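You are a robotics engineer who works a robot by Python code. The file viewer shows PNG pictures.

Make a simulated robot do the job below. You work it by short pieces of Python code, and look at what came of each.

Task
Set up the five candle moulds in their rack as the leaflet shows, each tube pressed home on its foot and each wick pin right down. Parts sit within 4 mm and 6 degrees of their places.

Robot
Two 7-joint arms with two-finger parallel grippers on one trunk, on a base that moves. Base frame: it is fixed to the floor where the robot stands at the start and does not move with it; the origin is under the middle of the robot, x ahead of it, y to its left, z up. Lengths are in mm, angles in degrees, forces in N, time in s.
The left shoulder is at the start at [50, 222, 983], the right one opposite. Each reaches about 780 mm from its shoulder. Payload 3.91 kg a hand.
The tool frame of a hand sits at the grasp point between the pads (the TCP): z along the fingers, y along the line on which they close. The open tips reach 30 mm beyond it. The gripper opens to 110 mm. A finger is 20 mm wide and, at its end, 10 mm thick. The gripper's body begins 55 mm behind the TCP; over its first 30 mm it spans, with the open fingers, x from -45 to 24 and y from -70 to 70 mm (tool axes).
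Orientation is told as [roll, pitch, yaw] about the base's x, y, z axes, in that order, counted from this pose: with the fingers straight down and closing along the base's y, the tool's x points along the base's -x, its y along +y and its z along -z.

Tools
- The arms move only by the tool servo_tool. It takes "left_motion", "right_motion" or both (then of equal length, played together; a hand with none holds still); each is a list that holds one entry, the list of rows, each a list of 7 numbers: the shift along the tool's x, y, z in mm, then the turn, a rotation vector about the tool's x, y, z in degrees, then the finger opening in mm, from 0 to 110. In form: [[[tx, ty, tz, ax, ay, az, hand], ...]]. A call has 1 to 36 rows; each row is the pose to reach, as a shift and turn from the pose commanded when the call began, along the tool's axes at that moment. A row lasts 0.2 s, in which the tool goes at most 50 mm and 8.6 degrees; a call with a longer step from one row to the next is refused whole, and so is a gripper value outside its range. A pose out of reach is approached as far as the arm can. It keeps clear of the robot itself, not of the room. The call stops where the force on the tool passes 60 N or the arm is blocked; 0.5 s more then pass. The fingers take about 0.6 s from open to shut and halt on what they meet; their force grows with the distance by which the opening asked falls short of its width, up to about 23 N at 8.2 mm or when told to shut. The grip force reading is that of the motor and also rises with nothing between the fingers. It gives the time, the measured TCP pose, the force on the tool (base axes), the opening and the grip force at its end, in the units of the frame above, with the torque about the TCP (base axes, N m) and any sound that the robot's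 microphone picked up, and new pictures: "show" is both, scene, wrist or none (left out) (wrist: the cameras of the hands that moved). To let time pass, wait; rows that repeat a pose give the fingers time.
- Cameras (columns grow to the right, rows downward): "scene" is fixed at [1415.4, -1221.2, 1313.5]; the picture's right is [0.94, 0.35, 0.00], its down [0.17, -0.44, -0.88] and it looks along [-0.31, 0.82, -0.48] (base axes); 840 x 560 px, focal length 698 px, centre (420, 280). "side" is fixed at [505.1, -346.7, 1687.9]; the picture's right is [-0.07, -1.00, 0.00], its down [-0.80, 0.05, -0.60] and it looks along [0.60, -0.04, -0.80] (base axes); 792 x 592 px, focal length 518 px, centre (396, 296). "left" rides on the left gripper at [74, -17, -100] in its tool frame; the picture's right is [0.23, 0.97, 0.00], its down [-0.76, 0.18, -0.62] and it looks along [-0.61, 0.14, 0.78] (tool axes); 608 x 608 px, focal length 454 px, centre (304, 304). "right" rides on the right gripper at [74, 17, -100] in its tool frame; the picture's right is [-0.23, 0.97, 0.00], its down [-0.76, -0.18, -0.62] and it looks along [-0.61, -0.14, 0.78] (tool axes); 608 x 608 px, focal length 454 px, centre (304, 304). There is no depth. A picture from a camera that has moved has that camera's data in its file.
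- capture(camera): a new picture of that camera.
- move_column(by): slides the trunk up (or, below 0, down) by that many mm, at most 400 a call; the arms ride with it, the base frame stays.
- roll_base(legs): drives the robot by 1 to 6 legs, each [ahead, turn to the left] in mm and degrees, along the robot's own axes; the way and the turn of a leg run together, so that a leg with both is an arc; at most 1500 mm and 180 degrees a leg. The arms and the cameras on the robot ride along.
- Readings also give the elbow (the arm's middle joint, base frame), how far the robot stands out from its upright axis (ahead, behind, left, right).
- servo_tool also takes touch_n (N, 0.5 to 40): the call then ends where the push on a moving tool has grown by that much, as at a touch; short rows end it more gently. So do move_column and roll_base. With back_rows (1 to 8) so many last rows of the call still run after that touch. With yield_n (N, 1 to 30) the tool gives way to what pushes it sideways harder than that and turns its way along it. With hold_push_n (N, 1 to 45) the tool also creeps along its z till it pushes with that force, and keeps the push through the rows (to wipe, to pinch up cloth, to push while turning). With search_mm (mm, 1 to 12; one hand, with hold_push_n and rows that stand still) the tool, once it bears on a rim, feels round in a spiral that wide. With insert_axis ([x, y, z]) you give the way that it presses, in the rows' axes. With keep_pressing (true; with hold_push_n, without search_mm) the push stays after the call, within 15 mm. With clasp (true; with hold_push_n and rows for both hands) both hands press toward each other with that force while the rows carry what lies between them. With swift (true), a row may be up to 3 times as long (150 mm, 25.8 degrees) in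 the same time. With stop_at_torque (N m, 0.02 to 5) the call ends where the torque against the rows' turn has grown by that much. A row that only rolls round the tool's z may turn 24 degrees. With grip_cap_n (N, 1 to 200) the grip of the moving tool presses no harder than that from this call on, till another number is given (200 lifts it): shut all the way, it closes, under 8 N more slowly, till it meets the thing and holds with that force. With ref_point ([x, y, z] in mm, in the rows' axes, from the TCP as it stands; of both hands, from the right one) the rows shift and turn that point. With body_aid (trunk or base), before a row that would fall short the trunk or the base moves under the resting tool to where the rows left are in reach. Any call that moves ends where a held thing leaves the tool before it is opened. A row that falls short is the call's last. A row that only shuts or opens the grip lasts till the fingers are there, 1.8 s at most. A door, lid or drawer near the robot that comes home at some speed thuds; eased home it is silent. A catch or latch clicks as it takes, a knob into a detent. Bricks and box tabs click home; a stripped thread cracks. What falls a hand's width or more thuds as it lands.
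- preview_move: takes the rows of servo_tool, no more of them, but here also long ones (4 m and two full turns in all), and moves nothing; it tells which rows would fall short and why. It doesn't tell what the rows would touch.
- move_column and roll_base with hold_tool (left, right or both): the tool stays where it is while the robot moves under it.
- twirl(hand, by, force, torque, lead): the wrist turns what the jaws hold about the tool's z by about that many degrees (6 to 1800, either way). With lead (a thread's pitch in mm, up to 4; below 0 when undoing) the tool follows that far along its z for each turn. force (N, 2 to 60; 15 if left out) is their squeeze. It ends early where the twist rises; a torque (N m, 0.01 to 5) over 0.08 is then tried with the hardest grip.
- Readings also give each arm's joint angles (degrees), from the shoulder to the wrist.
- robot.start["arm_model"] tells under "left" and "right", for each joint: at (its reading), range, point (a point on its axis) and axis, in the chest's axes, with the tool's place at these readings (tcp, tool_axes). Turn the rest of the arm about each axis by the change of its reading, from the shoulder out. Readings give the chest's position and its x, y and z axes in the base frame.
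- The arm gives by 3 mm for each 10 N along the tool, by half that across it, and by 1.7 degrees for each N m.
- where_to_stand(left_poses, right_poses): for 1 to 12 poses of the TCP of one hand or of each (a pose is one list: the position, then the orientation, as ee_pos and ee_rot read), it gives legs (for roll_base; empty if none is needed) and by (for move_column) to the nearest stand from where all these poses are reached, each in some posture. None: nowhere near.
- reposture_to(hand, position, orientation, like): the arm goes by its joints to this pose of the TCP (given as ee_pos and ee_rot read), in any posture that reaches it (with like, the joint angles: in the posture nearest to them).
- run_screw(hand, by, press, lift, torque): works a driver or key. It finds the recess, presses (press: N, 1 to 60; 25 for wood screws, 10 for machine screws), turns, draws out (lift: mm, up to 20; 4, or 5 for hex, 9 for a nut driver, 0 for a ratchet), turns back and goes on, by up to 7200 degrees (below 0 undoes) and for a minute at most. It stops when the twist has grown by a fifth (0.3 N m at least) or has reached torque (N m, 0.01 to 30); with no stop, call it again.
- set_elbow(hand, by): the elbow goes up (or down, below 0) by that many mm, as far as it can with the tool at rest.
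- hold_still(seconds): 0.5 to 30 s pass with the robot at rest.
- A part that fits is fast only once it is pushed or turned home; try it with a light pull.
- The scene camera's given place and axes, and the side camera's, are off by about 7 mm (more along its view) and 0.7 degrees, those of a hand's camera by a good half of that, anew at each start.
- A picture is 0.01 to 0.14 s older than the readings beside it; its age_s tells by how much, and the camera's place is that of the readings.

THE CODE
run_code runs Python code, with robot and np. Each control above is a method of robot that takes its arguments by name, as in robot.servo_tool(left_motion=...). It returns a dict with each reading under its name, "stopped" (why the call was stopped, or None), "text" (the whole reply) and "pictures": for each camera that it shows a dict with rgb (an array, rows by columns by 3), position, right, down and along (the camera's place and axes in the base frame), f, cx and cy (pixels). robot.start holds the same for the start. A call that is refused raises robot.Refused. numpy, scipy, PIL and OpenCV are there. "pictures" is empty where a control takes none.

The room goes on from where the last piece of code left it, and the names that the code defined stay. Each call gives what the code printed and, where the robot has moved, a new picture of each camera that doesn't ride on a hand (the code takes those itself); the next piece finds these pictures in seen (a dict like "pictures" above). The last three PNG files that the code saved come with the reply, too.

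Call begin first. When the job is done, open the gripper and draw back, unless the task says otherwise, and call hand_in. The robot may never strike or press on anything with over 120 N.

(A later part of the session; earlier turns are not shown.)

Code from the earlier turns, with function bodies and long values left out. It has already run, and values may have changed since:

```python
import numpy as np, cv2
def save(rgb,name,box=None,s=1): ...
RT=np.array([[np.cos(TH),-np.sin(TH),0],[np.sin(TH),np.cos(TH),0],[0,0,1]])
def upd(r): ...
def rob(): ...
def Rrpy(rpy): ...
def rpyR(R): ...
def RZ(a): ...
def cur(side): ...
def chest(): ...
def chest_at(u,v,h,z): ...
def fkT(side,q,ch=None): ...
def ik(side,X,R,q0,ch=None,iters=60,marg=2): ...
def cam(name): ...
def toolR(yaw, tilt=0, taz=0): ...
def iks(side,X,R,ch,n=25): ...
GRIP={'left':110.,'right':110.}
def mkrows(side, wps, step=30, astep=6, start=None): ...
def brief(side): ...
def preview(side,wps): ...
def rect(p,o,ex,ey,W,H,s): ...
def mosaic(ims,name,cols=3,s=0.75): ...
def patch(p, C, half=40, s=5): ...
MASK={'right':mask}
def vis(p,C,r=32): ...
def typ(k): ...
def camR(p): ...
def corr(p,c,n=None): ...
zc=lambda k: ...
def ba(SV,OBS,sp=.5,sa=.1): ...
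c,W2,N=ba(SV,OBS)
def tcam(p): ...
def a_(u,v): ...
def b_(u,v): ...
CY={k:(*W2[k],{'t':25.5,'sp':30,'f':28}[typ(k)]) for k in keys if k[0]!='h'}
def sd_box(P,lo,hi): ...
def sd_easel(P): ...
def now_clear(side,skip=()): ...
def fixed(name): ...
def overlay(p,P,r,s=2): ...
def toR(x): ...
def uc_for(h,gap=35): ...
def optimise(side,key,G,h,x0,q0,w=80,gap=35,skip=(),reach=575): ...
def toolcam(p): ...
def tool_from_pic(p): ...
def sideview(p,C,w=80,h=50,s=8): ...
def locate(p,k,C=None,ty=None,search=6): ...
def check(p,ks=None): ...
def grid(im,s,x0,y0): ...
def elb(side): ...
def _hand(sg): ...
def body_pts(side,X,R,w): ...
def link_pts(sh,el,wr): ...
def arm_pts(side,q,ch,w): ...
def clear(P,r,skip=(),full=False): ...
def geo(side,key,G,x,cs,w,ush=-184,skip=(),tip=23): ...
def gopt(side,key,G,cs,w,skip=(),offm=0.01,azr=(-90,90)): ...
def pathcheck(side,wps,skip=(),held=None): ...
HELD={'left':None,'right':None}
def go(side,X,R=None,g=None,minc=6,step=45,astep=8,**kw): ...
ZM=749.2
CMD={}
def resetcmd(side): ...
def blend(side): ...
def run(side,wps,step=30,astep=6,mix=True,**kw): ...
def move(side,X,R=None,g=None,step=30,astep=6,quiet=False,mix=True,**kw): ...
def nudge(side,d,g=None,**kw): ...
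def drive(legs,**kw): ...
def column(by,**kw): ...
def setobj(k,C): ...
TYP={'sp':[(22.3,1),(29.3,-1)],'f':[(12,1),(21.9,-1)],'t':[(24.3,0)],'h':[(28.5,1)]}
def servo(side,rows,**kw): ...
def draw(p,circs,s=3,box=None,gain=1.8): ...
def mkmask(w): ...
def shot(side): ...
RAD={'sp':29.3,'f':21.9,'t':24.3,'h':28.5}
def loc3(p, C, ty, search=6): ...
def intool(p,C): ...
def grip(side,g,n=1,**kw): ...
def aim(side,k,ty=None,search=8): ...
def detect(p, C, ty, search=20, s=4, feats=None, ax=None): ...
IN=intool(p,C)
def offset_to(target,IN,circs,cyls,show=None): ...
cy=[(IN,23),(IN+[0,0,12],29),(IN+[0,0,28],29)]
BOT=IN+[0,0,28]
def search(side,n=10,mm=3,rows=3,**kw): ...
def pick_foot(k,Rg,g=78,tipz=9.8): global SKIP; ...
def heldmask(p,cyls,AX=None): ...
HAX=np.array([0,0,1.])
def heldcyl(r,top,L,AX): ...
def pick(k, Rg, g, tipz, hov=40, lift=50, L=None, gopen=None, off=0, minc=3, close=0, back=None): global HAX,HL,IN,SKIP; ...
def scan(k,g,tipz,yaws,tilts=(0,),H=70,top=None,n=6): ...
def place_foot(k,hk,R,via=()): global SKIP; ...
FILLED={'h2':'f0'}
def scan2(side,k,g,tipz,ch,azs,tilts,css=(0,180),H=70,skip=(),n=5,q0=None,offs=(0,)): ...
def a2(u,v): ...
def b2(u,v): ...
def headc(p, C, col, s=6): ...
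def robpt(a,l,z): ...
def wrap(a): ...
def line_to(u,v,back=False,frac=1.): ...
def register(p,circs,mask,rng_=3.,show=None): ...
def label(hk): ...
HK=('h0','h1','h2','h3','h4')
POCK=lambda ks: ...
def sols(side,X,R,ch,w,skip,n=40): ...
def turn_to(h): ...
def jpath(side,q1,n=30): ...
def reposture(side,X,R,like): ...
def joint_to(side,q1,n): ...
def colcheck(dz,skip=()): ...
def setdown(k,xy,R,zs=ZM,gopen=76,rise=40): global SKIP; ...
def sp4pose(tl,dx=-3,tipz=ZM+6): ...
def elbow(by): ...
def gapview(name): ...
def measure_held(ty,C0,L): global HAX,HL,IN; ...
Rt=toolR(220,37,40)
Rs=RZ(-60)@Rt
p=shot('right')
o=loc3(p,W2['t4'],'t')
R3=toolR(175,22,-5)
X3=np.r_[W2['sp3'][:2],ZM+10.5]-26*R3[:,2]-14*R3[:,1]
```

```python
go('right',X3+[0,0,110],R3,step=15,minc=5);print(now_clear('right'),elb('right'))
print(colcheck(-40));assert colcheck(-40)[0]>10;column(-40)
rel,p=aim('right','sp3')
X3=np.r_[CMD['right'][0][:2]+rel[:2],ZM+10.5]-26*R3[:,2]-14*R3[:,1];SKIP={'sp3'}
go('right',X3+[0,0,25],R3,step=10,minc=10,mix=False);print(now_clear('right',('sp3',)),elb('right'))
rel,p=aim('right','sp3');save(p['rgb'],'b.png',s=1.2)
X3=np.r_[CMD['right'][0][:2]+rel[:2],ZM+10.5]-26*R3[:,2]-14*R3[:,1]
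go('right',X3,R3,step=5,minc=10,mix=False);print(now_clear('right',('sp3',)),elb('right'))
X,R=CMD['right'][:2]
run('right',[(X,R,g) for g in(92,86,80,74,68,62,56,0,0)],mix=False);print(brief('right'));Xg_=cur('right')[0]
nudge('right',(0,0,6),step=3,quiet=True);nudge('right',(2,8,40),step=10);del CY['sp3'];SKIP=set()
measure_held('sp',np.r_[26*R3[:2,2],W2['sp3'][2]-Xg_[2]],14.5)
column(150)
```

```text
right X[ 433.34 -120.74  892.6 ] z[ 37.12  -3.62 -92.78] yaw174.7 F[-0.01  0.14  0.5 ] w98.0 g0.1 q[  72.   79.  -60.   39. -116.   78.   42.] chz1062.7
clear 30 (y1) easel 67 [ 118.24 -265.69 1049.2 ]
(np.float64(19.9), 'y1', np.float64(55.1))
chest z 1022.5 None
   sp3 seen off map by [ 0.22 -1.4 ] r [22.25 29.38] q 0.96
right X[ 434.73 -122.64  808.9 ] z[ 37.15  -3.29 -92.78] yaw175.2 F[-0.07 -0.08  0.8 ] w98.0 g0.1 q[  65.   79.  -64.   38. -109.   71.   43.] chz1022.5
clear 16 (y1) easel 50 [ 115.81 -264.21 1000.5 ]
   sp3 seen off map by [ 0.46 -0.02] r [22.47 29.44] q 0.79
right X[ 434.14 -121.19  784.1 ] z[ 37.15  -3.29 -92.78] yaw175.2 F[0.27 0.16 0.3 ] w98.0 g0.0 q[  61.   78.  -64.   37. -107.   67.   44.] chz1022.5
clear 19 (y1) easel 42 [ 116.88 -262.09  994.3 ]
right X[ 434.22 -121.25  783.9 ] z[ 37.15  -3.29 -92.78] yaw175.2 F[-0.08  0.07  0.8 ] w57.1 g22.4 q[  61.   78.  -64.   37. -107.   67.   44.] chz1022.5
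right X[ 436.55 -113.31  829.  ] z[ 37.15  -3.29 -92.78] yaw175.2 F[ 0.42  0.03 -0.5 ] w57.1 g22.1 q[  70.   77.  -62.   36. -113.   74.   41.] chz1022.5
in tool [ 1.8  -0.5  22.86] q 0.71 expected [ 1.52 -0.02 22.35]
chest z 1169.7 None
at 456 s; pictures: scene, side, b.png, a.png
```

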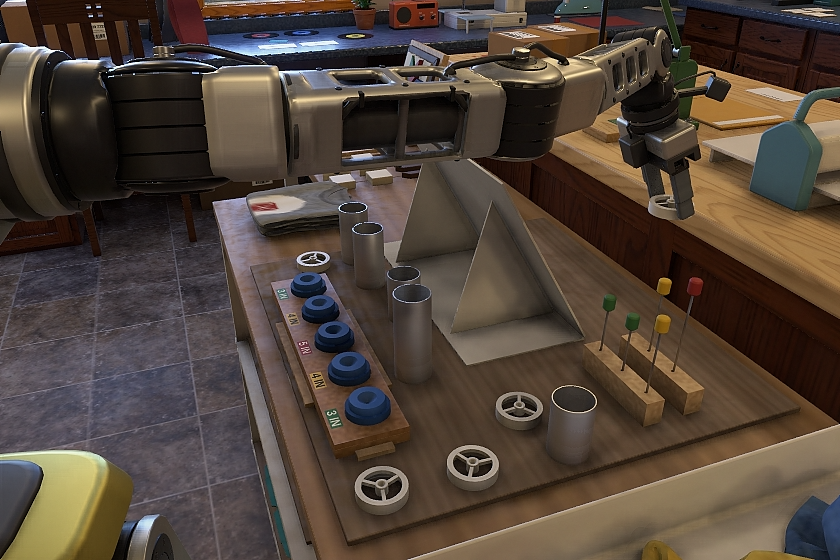

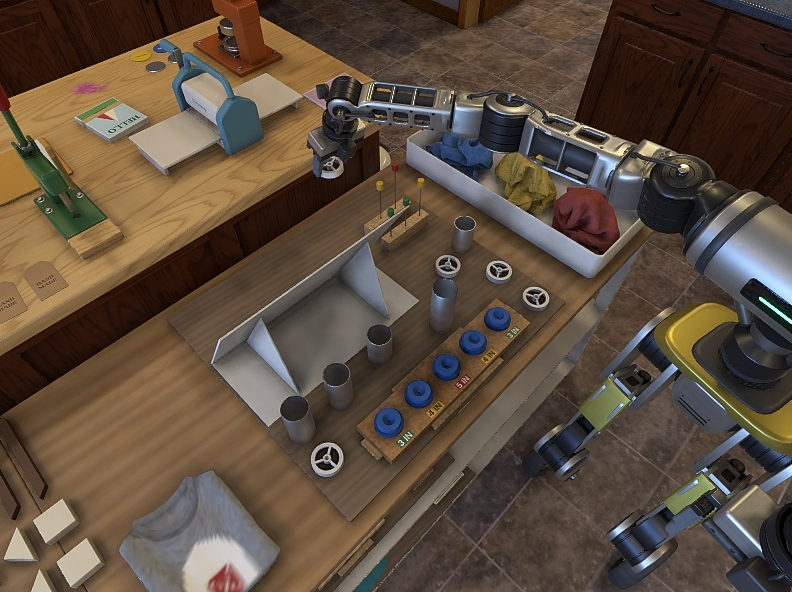

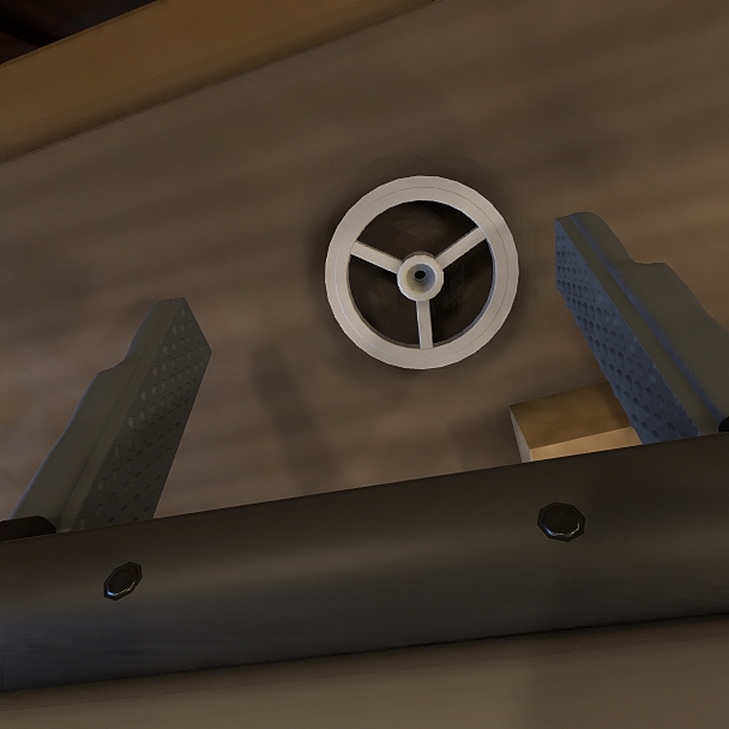

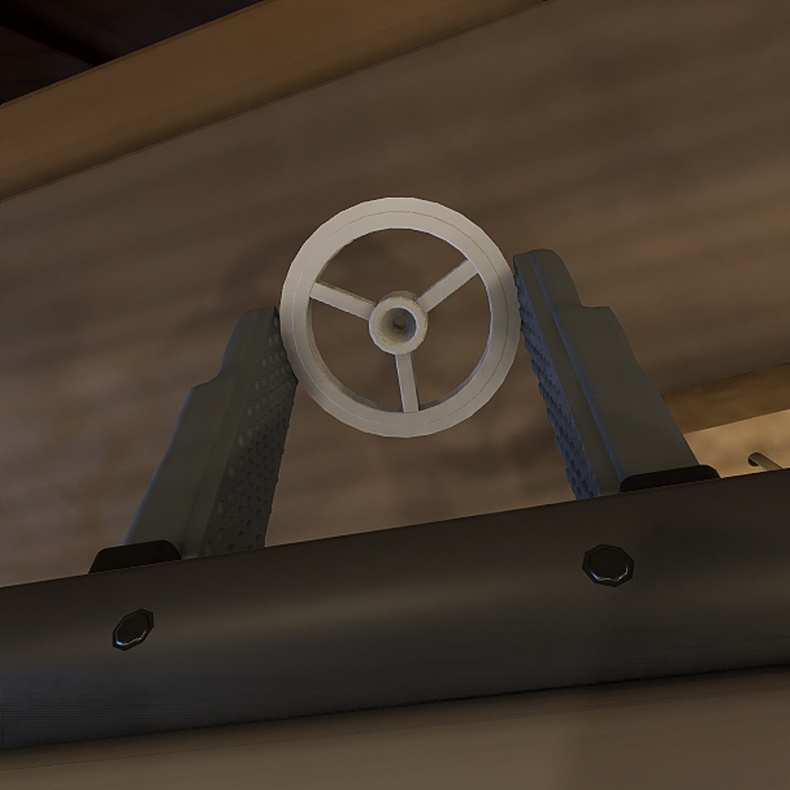

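```python
go('right',(400,-150,1010),R3,step=30,minc=20)
Rs=RZ(10)@R3
go('right',(200,-220,990),Rs,step=35,minc=20)
go('right',(80,-195,930),Rs,step=35,minc=15);print(elb('right'))
setdown('sp3',(85,-192),Rs,gopen=74,rise=45)
p=shot('right');o=loc3(p,W2['sp3'],'sp');print(o);setobj('sp3',np.r_[o[0][:2],763.7])
go('right',(60,-200,1000),toolR(-150),g=80)
go('right',(30,-130,1050),toolR(-90),g=80)
turn_to(95);drive([(150,0)]);turn_to(55);print(brief('right'),now_clear('right'),elb('right'))
```

```text
right X[ 399.73 -148.58 1010.5 ] z[ 37.15  -3.29 -92.78] yaw175.2 F[ 0.17 -0.41 -0.8 ] w57.1 g22.4 q[  69.   93.  -67.   61. -107.   78.   51.] chz1169.7
right X[ 202.1  -220.17  989.8 ] z[ 37.63   3.44 -92.59] yaw-175.3 F[ 0.32  0.52 -0.3 ] w57.1 g22.8 q[  64.  130.  -82.  123. -105.   64.   74.] chz1175.4
Traceback (most recent call last):
  File "code88", line 5, in <module>
    go('right',(80,-195,930),Rs,step=35,minc=15);print(elb('right'))
    ~~^^^^^^^^^^^^^^^^^^^^^^^^^^^^^^^^^^^^^^^^^^
  File "code33", line 23, in go
    if 'short' in t: raise RuntimeError(t)
                     ^^^^^^^^^^^^^^^^^^^^^
RuntimeError: right hand would fall short: row 1 (row 1: joint 4 at its end (1 is at the shoulder); short by 13.0 mm and 0.0 degrees; the last pose is in reach with the trunk moved by 50.0 mm; with body_aid the robot looks for a place from which the rows are in reach)
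at 459 s; pictures: scene, side
```

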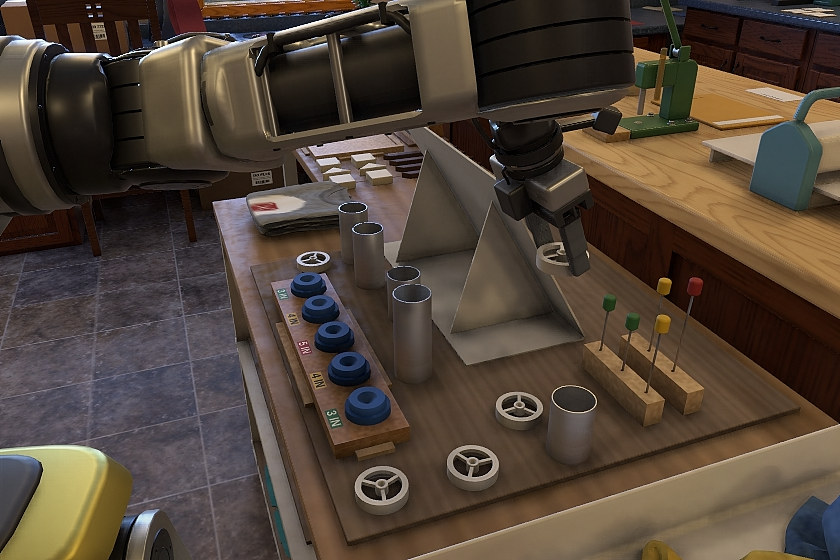

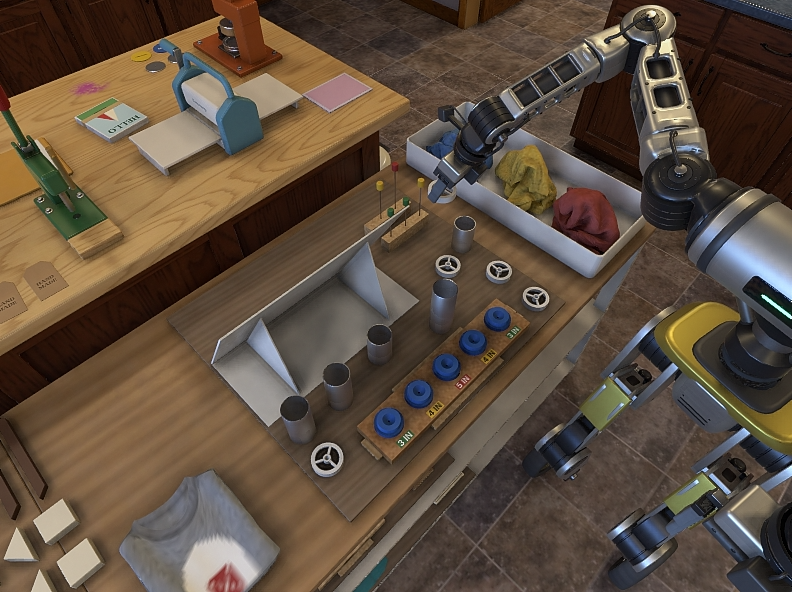

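```python
column(48)
go('right',(120,-200,900),Rs,step=35,minc=15);print(elb('right'))
setdown('sp3',(85,-192),Rs,gopen=74,rise=45)
p=shot('right');o=loc3(p,W2['sp3'],'sp');print(o);setobj('sp3',np.r_[o[0][:2],763.7])
go('right',(110,-210,950),toolR(-160),g=80)
go('right',(60,-130,1050),toolR(-90),g=80)
turn_to(95);drive([(150,0)]);turn_to(55);print(brief('right'),now_clear('right'),elb('right'))
```

```text
chest z 1218.9 None
right X[ 120.24 -202.79  901.6 ] z[ 37.07   4.18 -92.78] yaw-174.9 F[ 0.31 -0.41  0.1 ] w57.1 g22.7 q[  62.  115. -107.  132. -139.   56.  111.] chz1218.9
[  69.4  -429.66 1261.  ]
right X[  73.31 -193.41  809.  ] z[ 37.68   2.9  -92.59] yaw-174.8 F[ 0.25 -0.62 -0.5 ] w57.1 g22.3 q[  59.   94. -123.  125. -159.   57.  139.] chz1218.9
right X[  75.28 -192.09  790.1 ] z[ 37.34   3.   -92.72] yaw-174.6 F[-0.19 -0.37 -0.4 ] w57.1 g22.8 q[  58.   90. -124.  121. -161.   55.  143.] chz1218.9
  !! stopped in row 8 (right hand): the force on the tool changed by as much as was asked; the commanded pose now l {}
right X[  74.49 -192.99  784.1 ] z[ 37.35   2.94 -92.72] yaw-174.7 F[-0.68 -0.47  1.4 ] w57.1 g22.2 q[  57.   88. -124.  120. -161.   55.  144.] chz1218.8
top at [  84.64 -191.66  763.58]
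grip: width 74.4 force 0.0
right X[  74.44 -191.08  829.1 ] z[ 37.54   2.56 -92.65] yaw-175.3 F[0.62 0.25 0.4 ] w74.4 g0.1 q[  59.   97. -119.  128. -156.   58.  135.] chz1218.9
(array([  84.62, -192.1 ,  763.45]), np.float64(0.8402777777777778))
right X[ 111.7 -209.   950. ] z[  -0.61    0.15 -100.  ] yaw-160.5 F[-0.85 -1.12 -0.5 ] w80.6 g0.1 q[ 58. 122. -90. 124. -91.  58.  60.] chz1217.9
right X[  59.3  -130.53 1049.3 ] z[   0.52    0.18 -100.  ] yaw-89.9 F[ 0.24 -0.48 -0.3 ] w80.6 g0.0 q[ 62. 114. -64. 132. -82.  83.   7.] chz1215.7
robot [-407.37 -270.63   95.3 ] centre to edge 294 None
robot [-420.82 -119.86   95.5 ] centre to edge 308 None
robot [-421.96 -120.85   54.4 ] centre to edge 309 None
right X[  62.77 -173.32 1051.3 ] z[   0.55   -0.04 -100.  ] yaw-112.9 F[ 1.26  0.22 -0.5 ] w80.6 g0.1 q[ 62. 114. -64. 132. -82.  83.   7.] chz1216.4 clear 113 (easel) easel 113 [ -32.54 -441.11 1275.9 ]
at 478 s; pictures: scene, side
```

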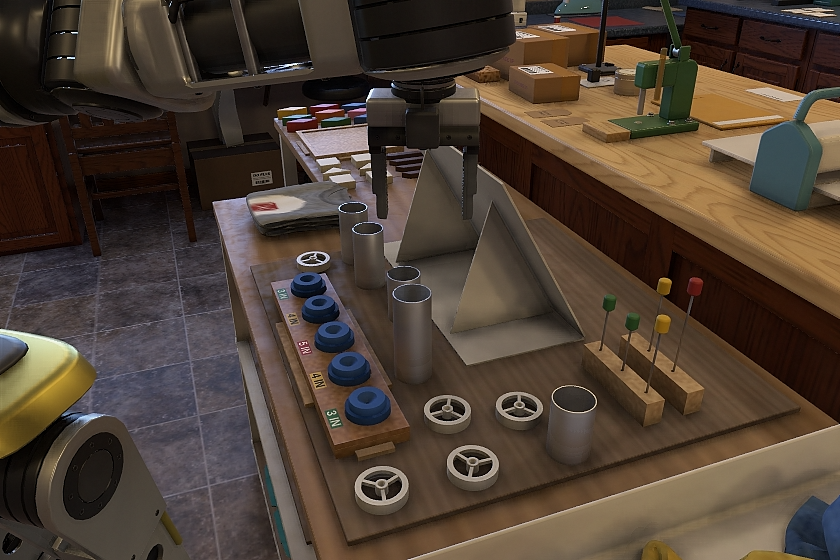

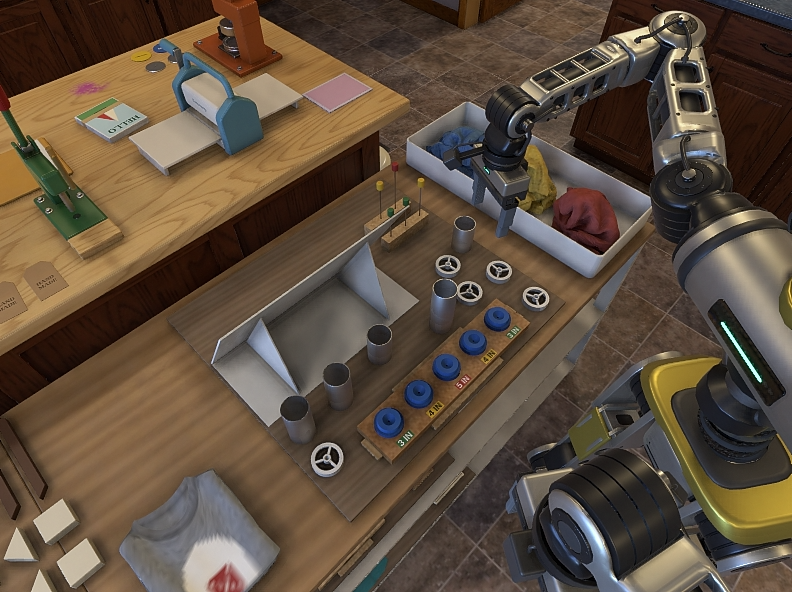

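```python
Rv=toolR(-90)
go('right',(150,-280,950),Rv,g=80)
pick('t4',Rv,72,825.8-35,hov=35,lift=45,L=76.2)
def bottom_in_tool(p,IN,L,r=25.2,show=None):
    Xp,Rp=tool_from_pic(p);C=Xp+Rp@(IN+HAX*L);a0=np.arctan2(*(p['position']-C)[[1,0]]);a=a0+np.radians(np.linspace(-62,62,60))
    n=np.c_[np.cos(a),np.sin(a),0*a];o=register(p,[(C+r*n,n,2)],np.zeros((608,608),np.uint8),show=show)
    return None if o is None else (Rp.T@o[0],o[1])
p=shot('right');print(bottom_in_tool(p,IN,76.2,show='b.png'))
```

```text
right X[ 148.95 -279.56  948.7 ] z[   0.18   -0.17 -100.  ] yaw-89.8 F[-0.18 -0.51 -0.4 ] w80.6 g0.1 q[ 58. 116. -87. 108. -85.  61. -44.] chz1216.0
right X[ 194.94 -294.38  887.7 ] z[  -0.52   -0.   -100.  ] yaw-89.8 F[ 0.09 -0.35  0.8 ] w81.5 g0.1 q[ 57. 105. -94.  91. -80.  54. -54.] chz1216.0
   t4 seen off map by [-1.37 -1.09] r [24.5] q 1.0
right X[ 191.13 -295.82  863.6 ] z[   0.52   -0.18 -100.  ] yaw-90.4 F[-0.59  0.39  0.2 ] w72.5 g0.1 q[ 55. 103. -97.  90. -80.  49. -52.] chz1216.0
   t4 seen off map by [ 0.46 -0.36] r [24.45] q 0.86
right X[ 194.84 -295.09  821.  ] z[   0.17   -0.18 -100.  ] yaw-90.3 F[ 0.72 -0.24 -0.4 ] w72.5 g0.1 q[  52.   96. -102.   84.  -77.   42.  -54.] chz1216.0
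grip: width 50.5 force 22.8
right X[ 195.46 -295.9   866.1 ] z[   0.17   -0.18 -100.  ] yaw-90.3 F[-0.33 -0.38 -0.4 ] w50.5 g22.8 q[ 54. 102. -96.  89. -80.  49. -53.] chz1216.0
in tool [ 1.46 -0.01 -7.3 ] q 0.54 expected [-0.01  0.   -5.  ]
(array([-1.43, -0.26,  0.07]), 60)
at 486 s; pictures: scene, side, a.png, b.png
```

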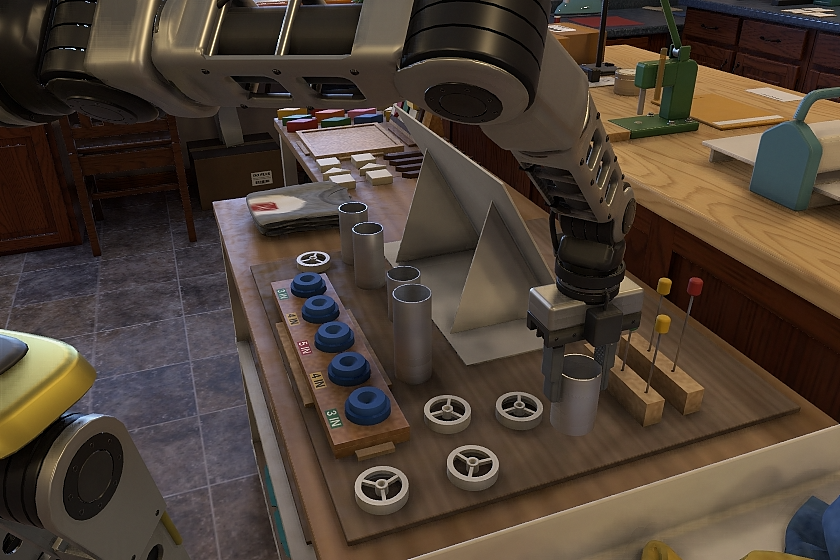

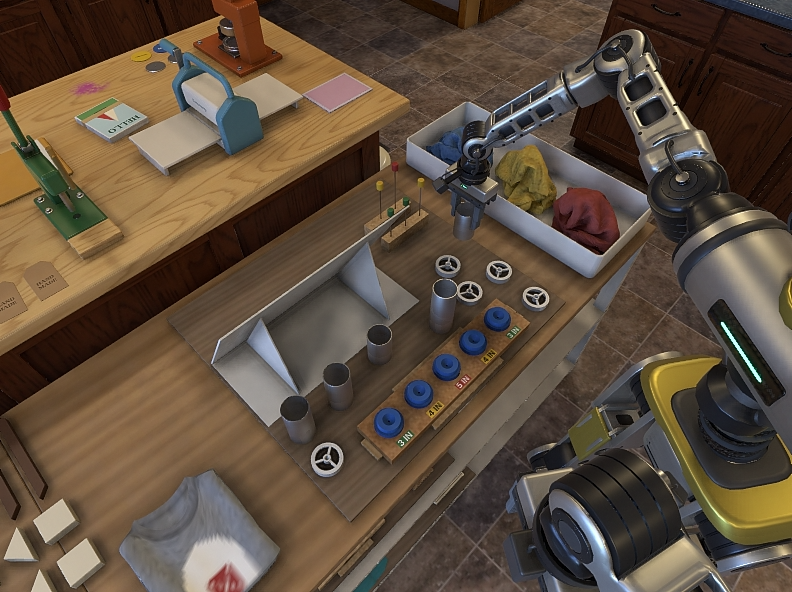

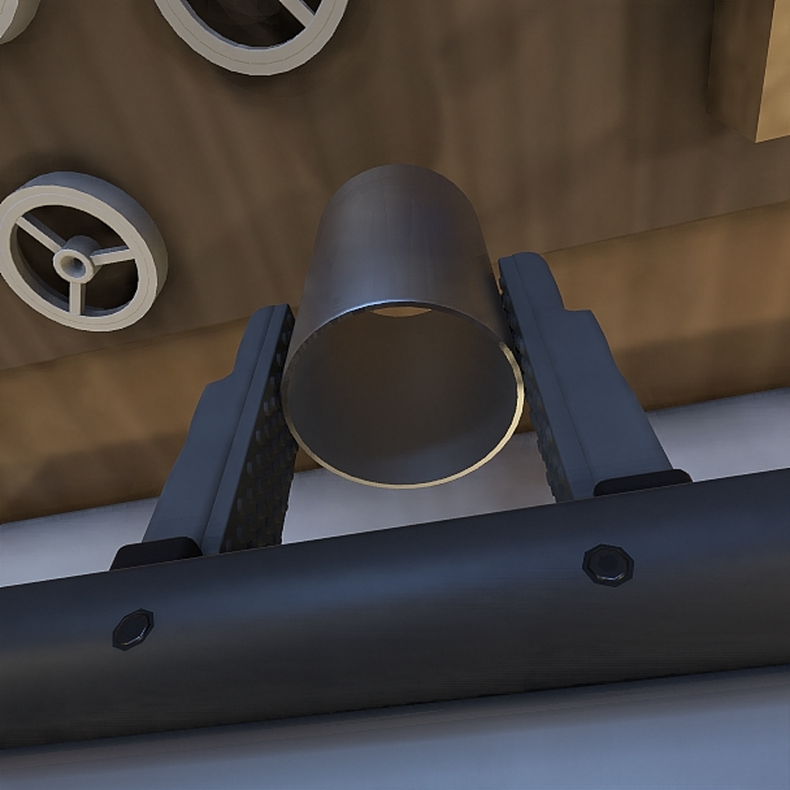

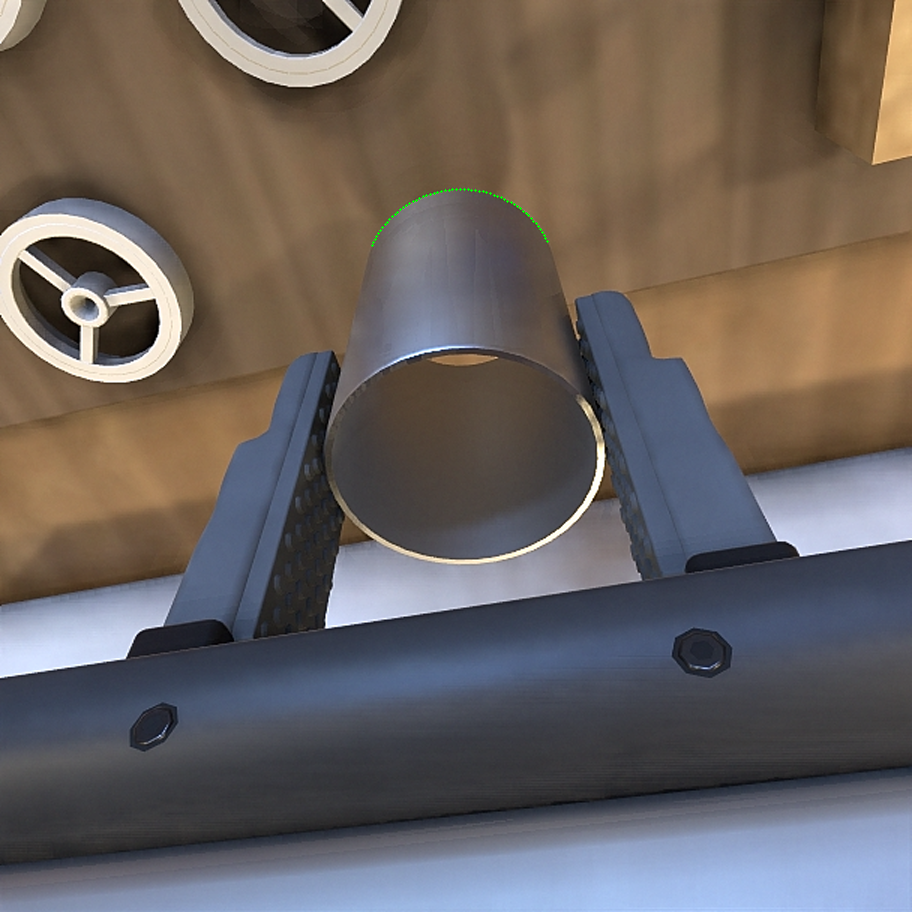

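```python
def tube_in_hand(ztop,L):
    global IN,BOT
    p=shot('right');IN=np.array([0,-.4,ztop])
    for _ in range(2):
        o=bottom_in_tool(p,IN,L,show='a.png');IN=IN+np.r_[o[0][:2],0]
    BOT=IN+HAX*L;print('bottom in tool',BOT,o[1])
tube_in_hand(-5,76.2)
FOOT={h:FILLED[h] for h in HK}
def marks(): return [label(k) for k in HK]+[(W2[FOOT[h]],21.9,2) for h in HK if h not in TUBE]
TUBE={}
def look_foot(h):
    k=FOOT[h];p=shot('right');m=heldmask(p,cy);MASK['right']=m
    d=detect(p,W2[k],'f',search=4);o=register(p,[label(x) for x in HK],m)
    print('  foot',h,None if d is None else ((d[0]-W2[k])[:2],d[1],round(d[2],2)),'labels',o)
    return d,o
cy=[(IN,26),(BOT,26)];h='h4';F=W2[FOOT[h]]
go('right',(120,-240,930),Rv)
X=F-Rv@BOT
go('right',X+[0,-25,60],Rv,minc=10);look_foot(h)
go('right',X+[0,0,15],Rv,step=15)
for z in(7,3):
    e=offset_to(F,BOT,marks(),cy,'b.png');nudge('right',(e[0],e[1],e[2]+z),step=4,quiet=True)
e=offset_to(F,BOT,marks(),cy,'b.png')
```

```text
bottom in tool [-0.38 -0.42 71.19] 60
right X[ 123.48 -238.58  927.3 ] z[   0.    0. -100.] yaw-90.4 F[ 0.26  0.3  -1.9 ] w50.5 g23.2 q[ 56. 112. -87. 115. -91.  59. -32.] chz1214.4
right X[ -11.06 -190.22  922.9 ] z[  -0.35    0.18 -100.  ] yaw-90.3 F[ 0.08 -0.07 -1.5 ] w50.5 g23.2 q[  54.  111.  -92.  142. -112.   59.    2.] chz1217.0
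  foot h4 (array([-0.49, -0.93]), array([12.03, 21.92]), np.float64(0.83)) labels (array([-0.51, -0.73, -0.37]), 58)
right X[ -11.42 -166.44  878.1 ] z[  -0.35    0.   -100.  ] yaw-90.3 F[-0.59  0.39 -0.6 ] w50.5 g23.5 q[  52.  100.  -95.  137. -120.   57.   10.] chz1217.0
  to target: camera [ -0.27   0.08 -15.59] n 89 readings [  1.21  -0.09 -16.57]
  to target: camera [-0.64  0.04 -6.92] n 90 readings [ 0.44 -1.27 -7.65]
  to target: camera [ 0.25 -0.28 -3.29] n 84 readings [ 1.3  -1.13 -3.47]
at 491 s; pictures: scene, side, a.png, b.png
```

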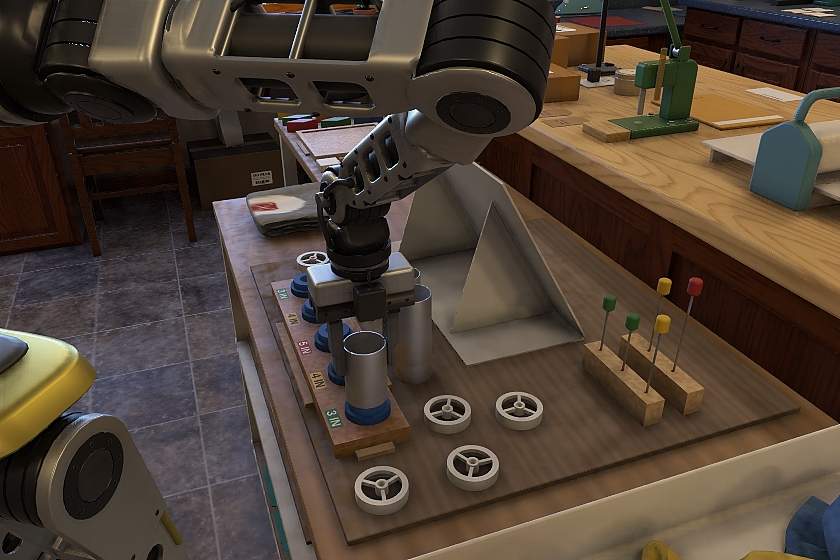

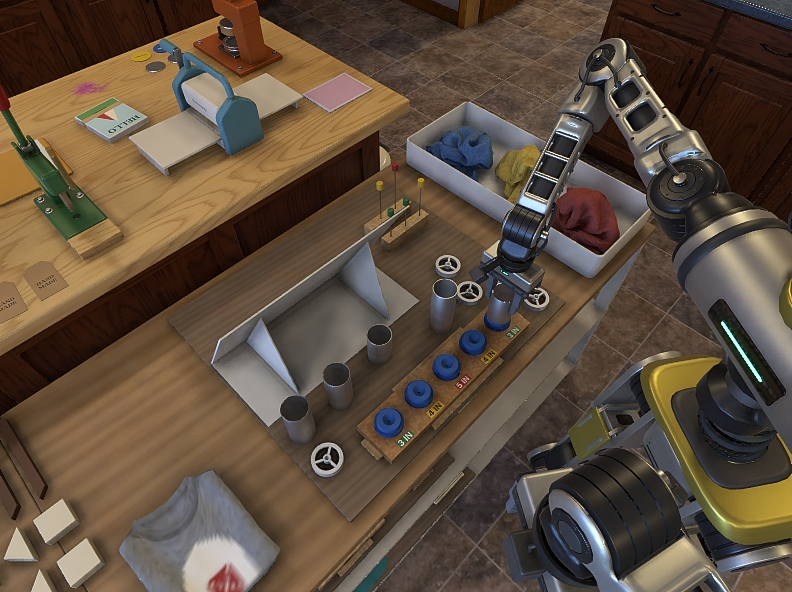

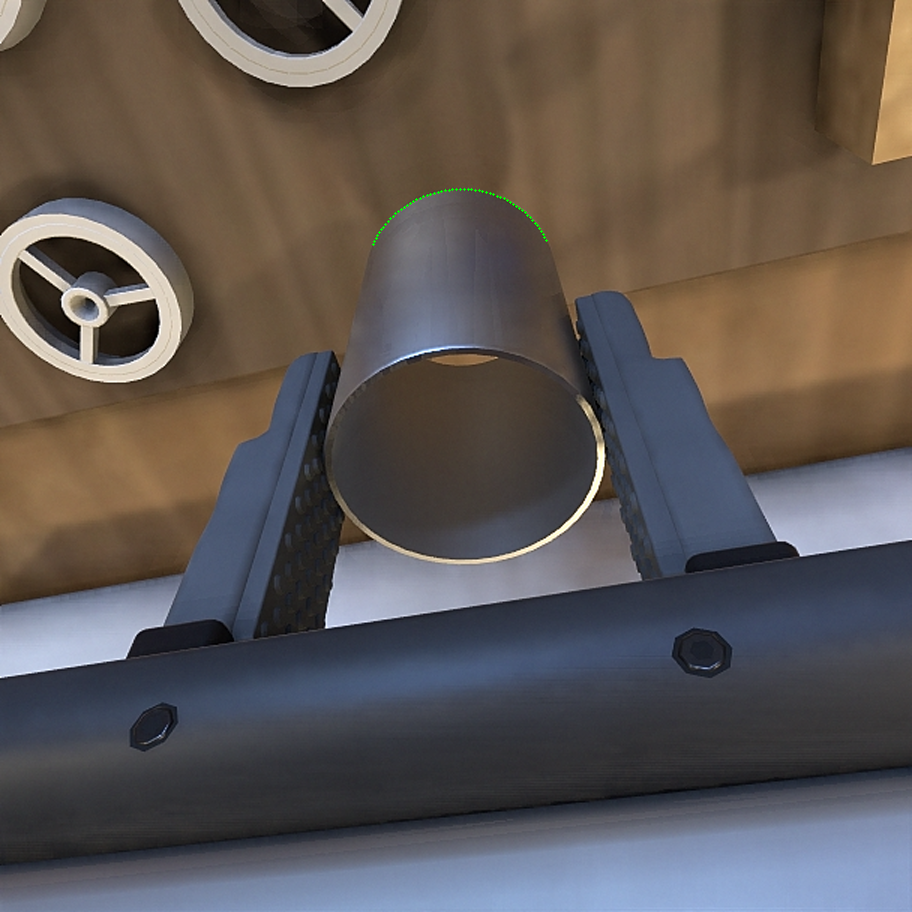

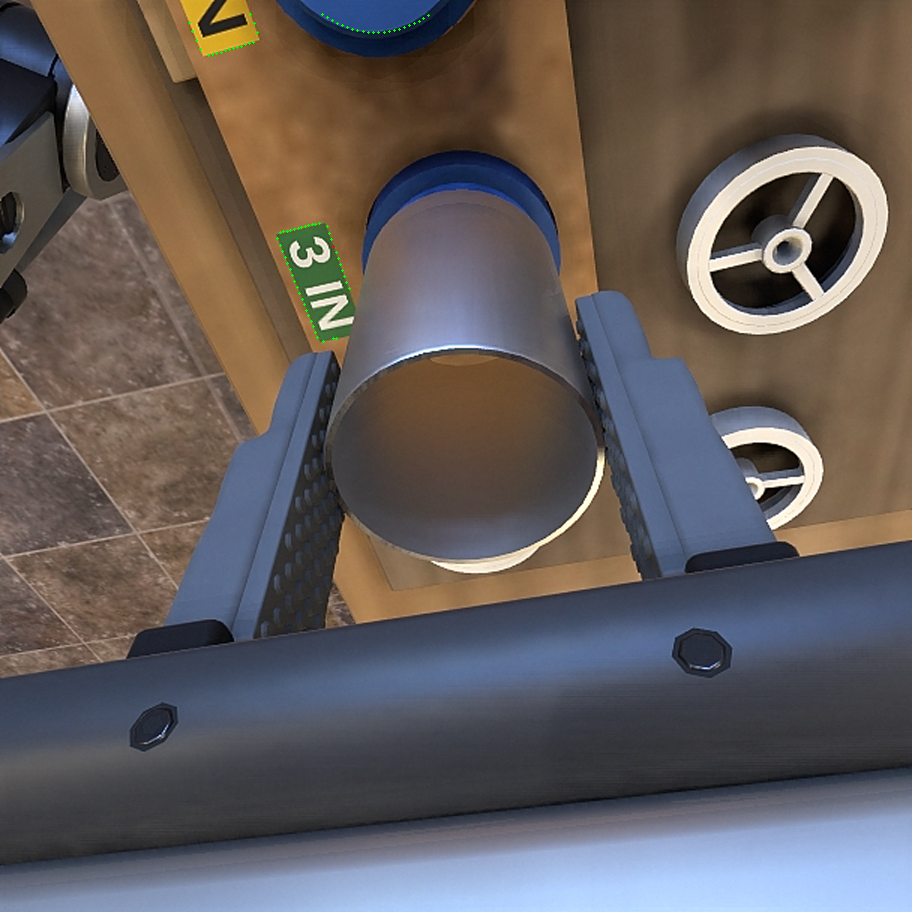

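```python
def depth():
    p=shot('right');Xp,Rp=tool_from_pic(p);o=register(p,marks(),heldmask(p,cy));dz=0 if o is None else o[0][2]
    return F[2]-((Xp[2]-dz+cur('right')[0][2])/2-BOT[2])
def force(side='right',n=3):
    X,R=CMD[side][:2];r=run(side,[(X,R,GRIP[side])]*n,mix=False);return RT.T@np.array(r[side+'_mean force'])
r=nudge('right',(0,0,-17),step=1.2,touch_n=6);print('depth',depth())
for i in range(8):
    nudge('right',(0,0,-1.5),quiet=True);f=force();print('depth',round(depth(),1),'F',f)
    if f[2]>24:break
p=shot('right');save(p['rgb'],'a.png',s=1.5)
```

```text
!! stopped in row 14 (right hand): the force on the tool changed by as much as was asked; the commanded pose now  {'heard': 'snap'}
right X[ -11.05 -165.56  852.9 ] z[  -0.17    0.   -100.  ] yaw-90.3 F[ 0.47  0.38 -0.3 ] w50.5 g22.9 q[  49.   96.  -98.  133. -125.   54.   13.] chz1216.9
depth 9.1683812979295
depth 9.3 F [ 0.   -0.23  5.32]
depth 9.4 F [-1.11 -0.21  8.63]
depth 9.4 F [-1.22 -0.26 10.99]
depth 9.5 F [-0.84 -1.02 16.89]
depth 9.9 F [-0.99 -1.38 18.94]
depth 10.1 F [-0.8  -1.86 20.89]
depth 11.9 F [-0.64 -2.18 20.89]
depth 13.5 F [-0.14 -0.75 20.79]
at 504 s; pictures: scene, side, a.png
```

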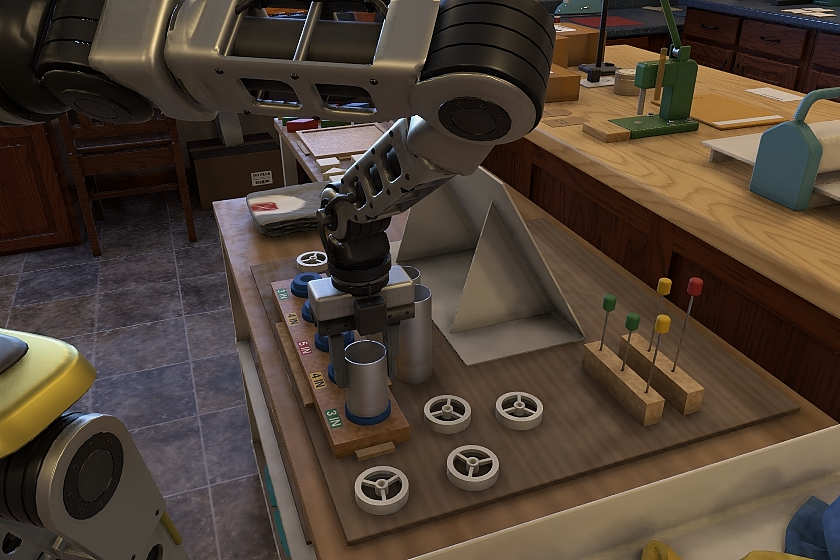

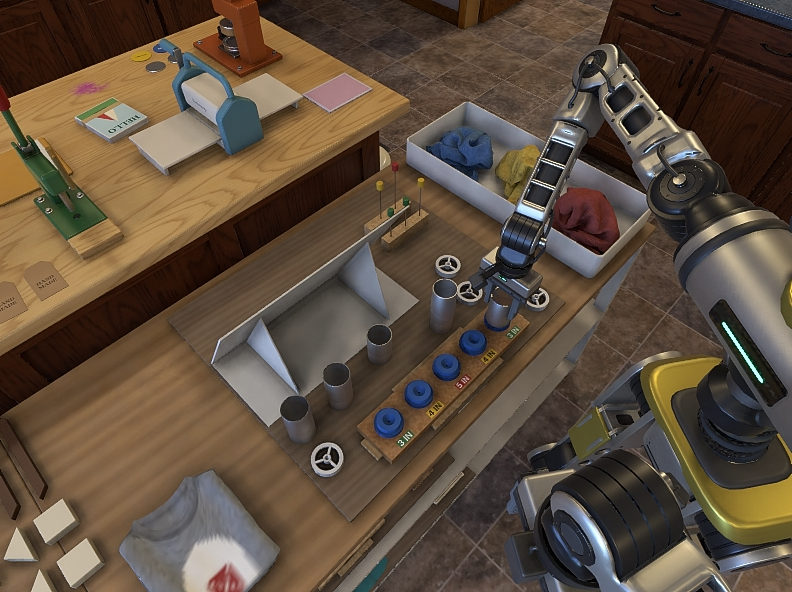

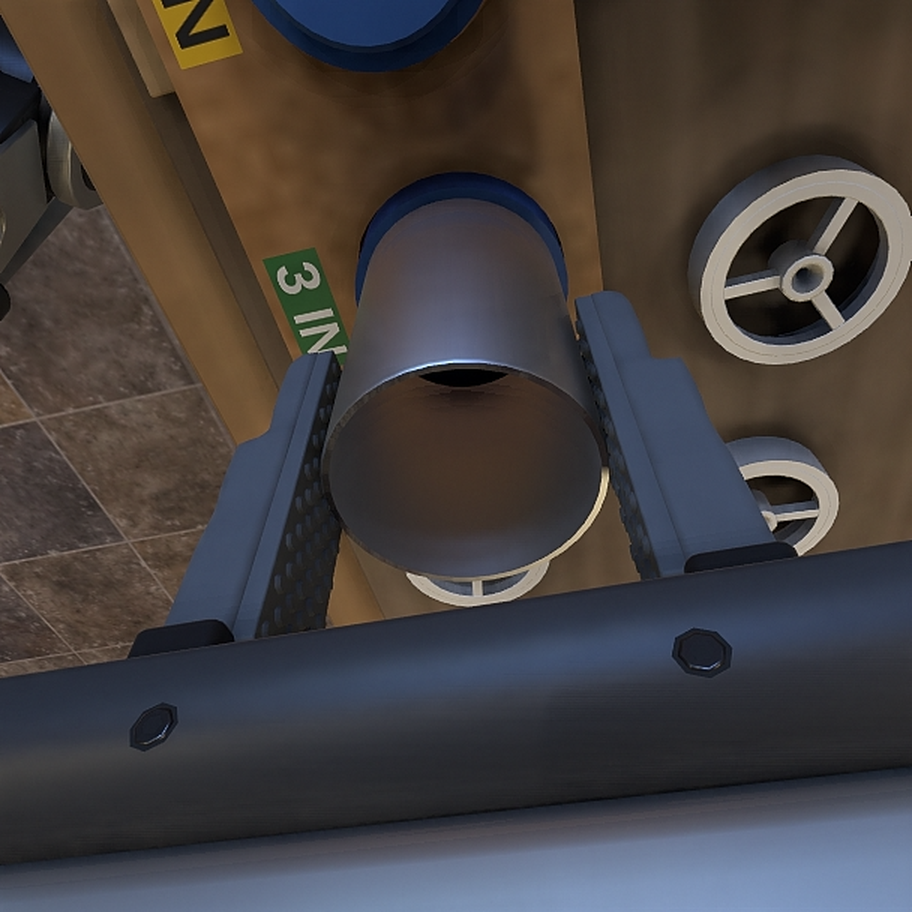

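```python
nudge('right',(0,0,5),quiet=True);print(force())
grip('right',72);HELD['right']=None
nudge('right',(0,0,70),step=15)
TUBE['h4']='t4';setobj('t4',(F[0],F[1],F[2]-9.5+76.2))
p=shot('right');d=detect(p,W2['t4'],'t',search=4);print(d)
Rl=toolR(180,-25,0)
go('right',(60,-170,960),toolR(-150),g=110)
go('right',(85,-140,930),toolR(-180),g=110,minc=10)
ps=fixed('scene');save(np.clip(ps['rgb']*1.6,0,255),'a.png',(320,330,420,440),10)
p=shot('right');save(np.clip(p['rgb']*1.4,0,255),'b.png',s=1.7)
```

```text
[-0.72  1.41  7.17]
grip: width 72.1 force 0.1
right X[ -11.38 -168.21  915.9 ] z[   0.17    0.7  -100.  ] yaw-90.0 F[ 0.61 -0.67  1.1 ] w72.1 g0.1 q[  52.  105.  -89.  141. -114.   61.    7.] chz1217.0
(array([ -10.47, -168.08,  857.7 ]), array([24.56]), np.float64(1.0))
right X[  61.89 -169.48  960.7 ] z[   0.13    0.48 -100.  ] yaw-149.9 F[-0.52  0.32  0.7 ] w109.9 g0.1 q[ 61. 108. -82. 130. -96.  69.  48.] chz1218.2
right X[  84.47 -139.93  928.6 ] z[   0.    0. -100.] yaw-179.8 F[ 0.23 -0.34 -0.3 ] w109.9 g0.1 q[ 59.  98. -83. 122. -99.  67.  80.] chz1218.2
at 511 s; pictures: scene, side, a.png, b.png
```

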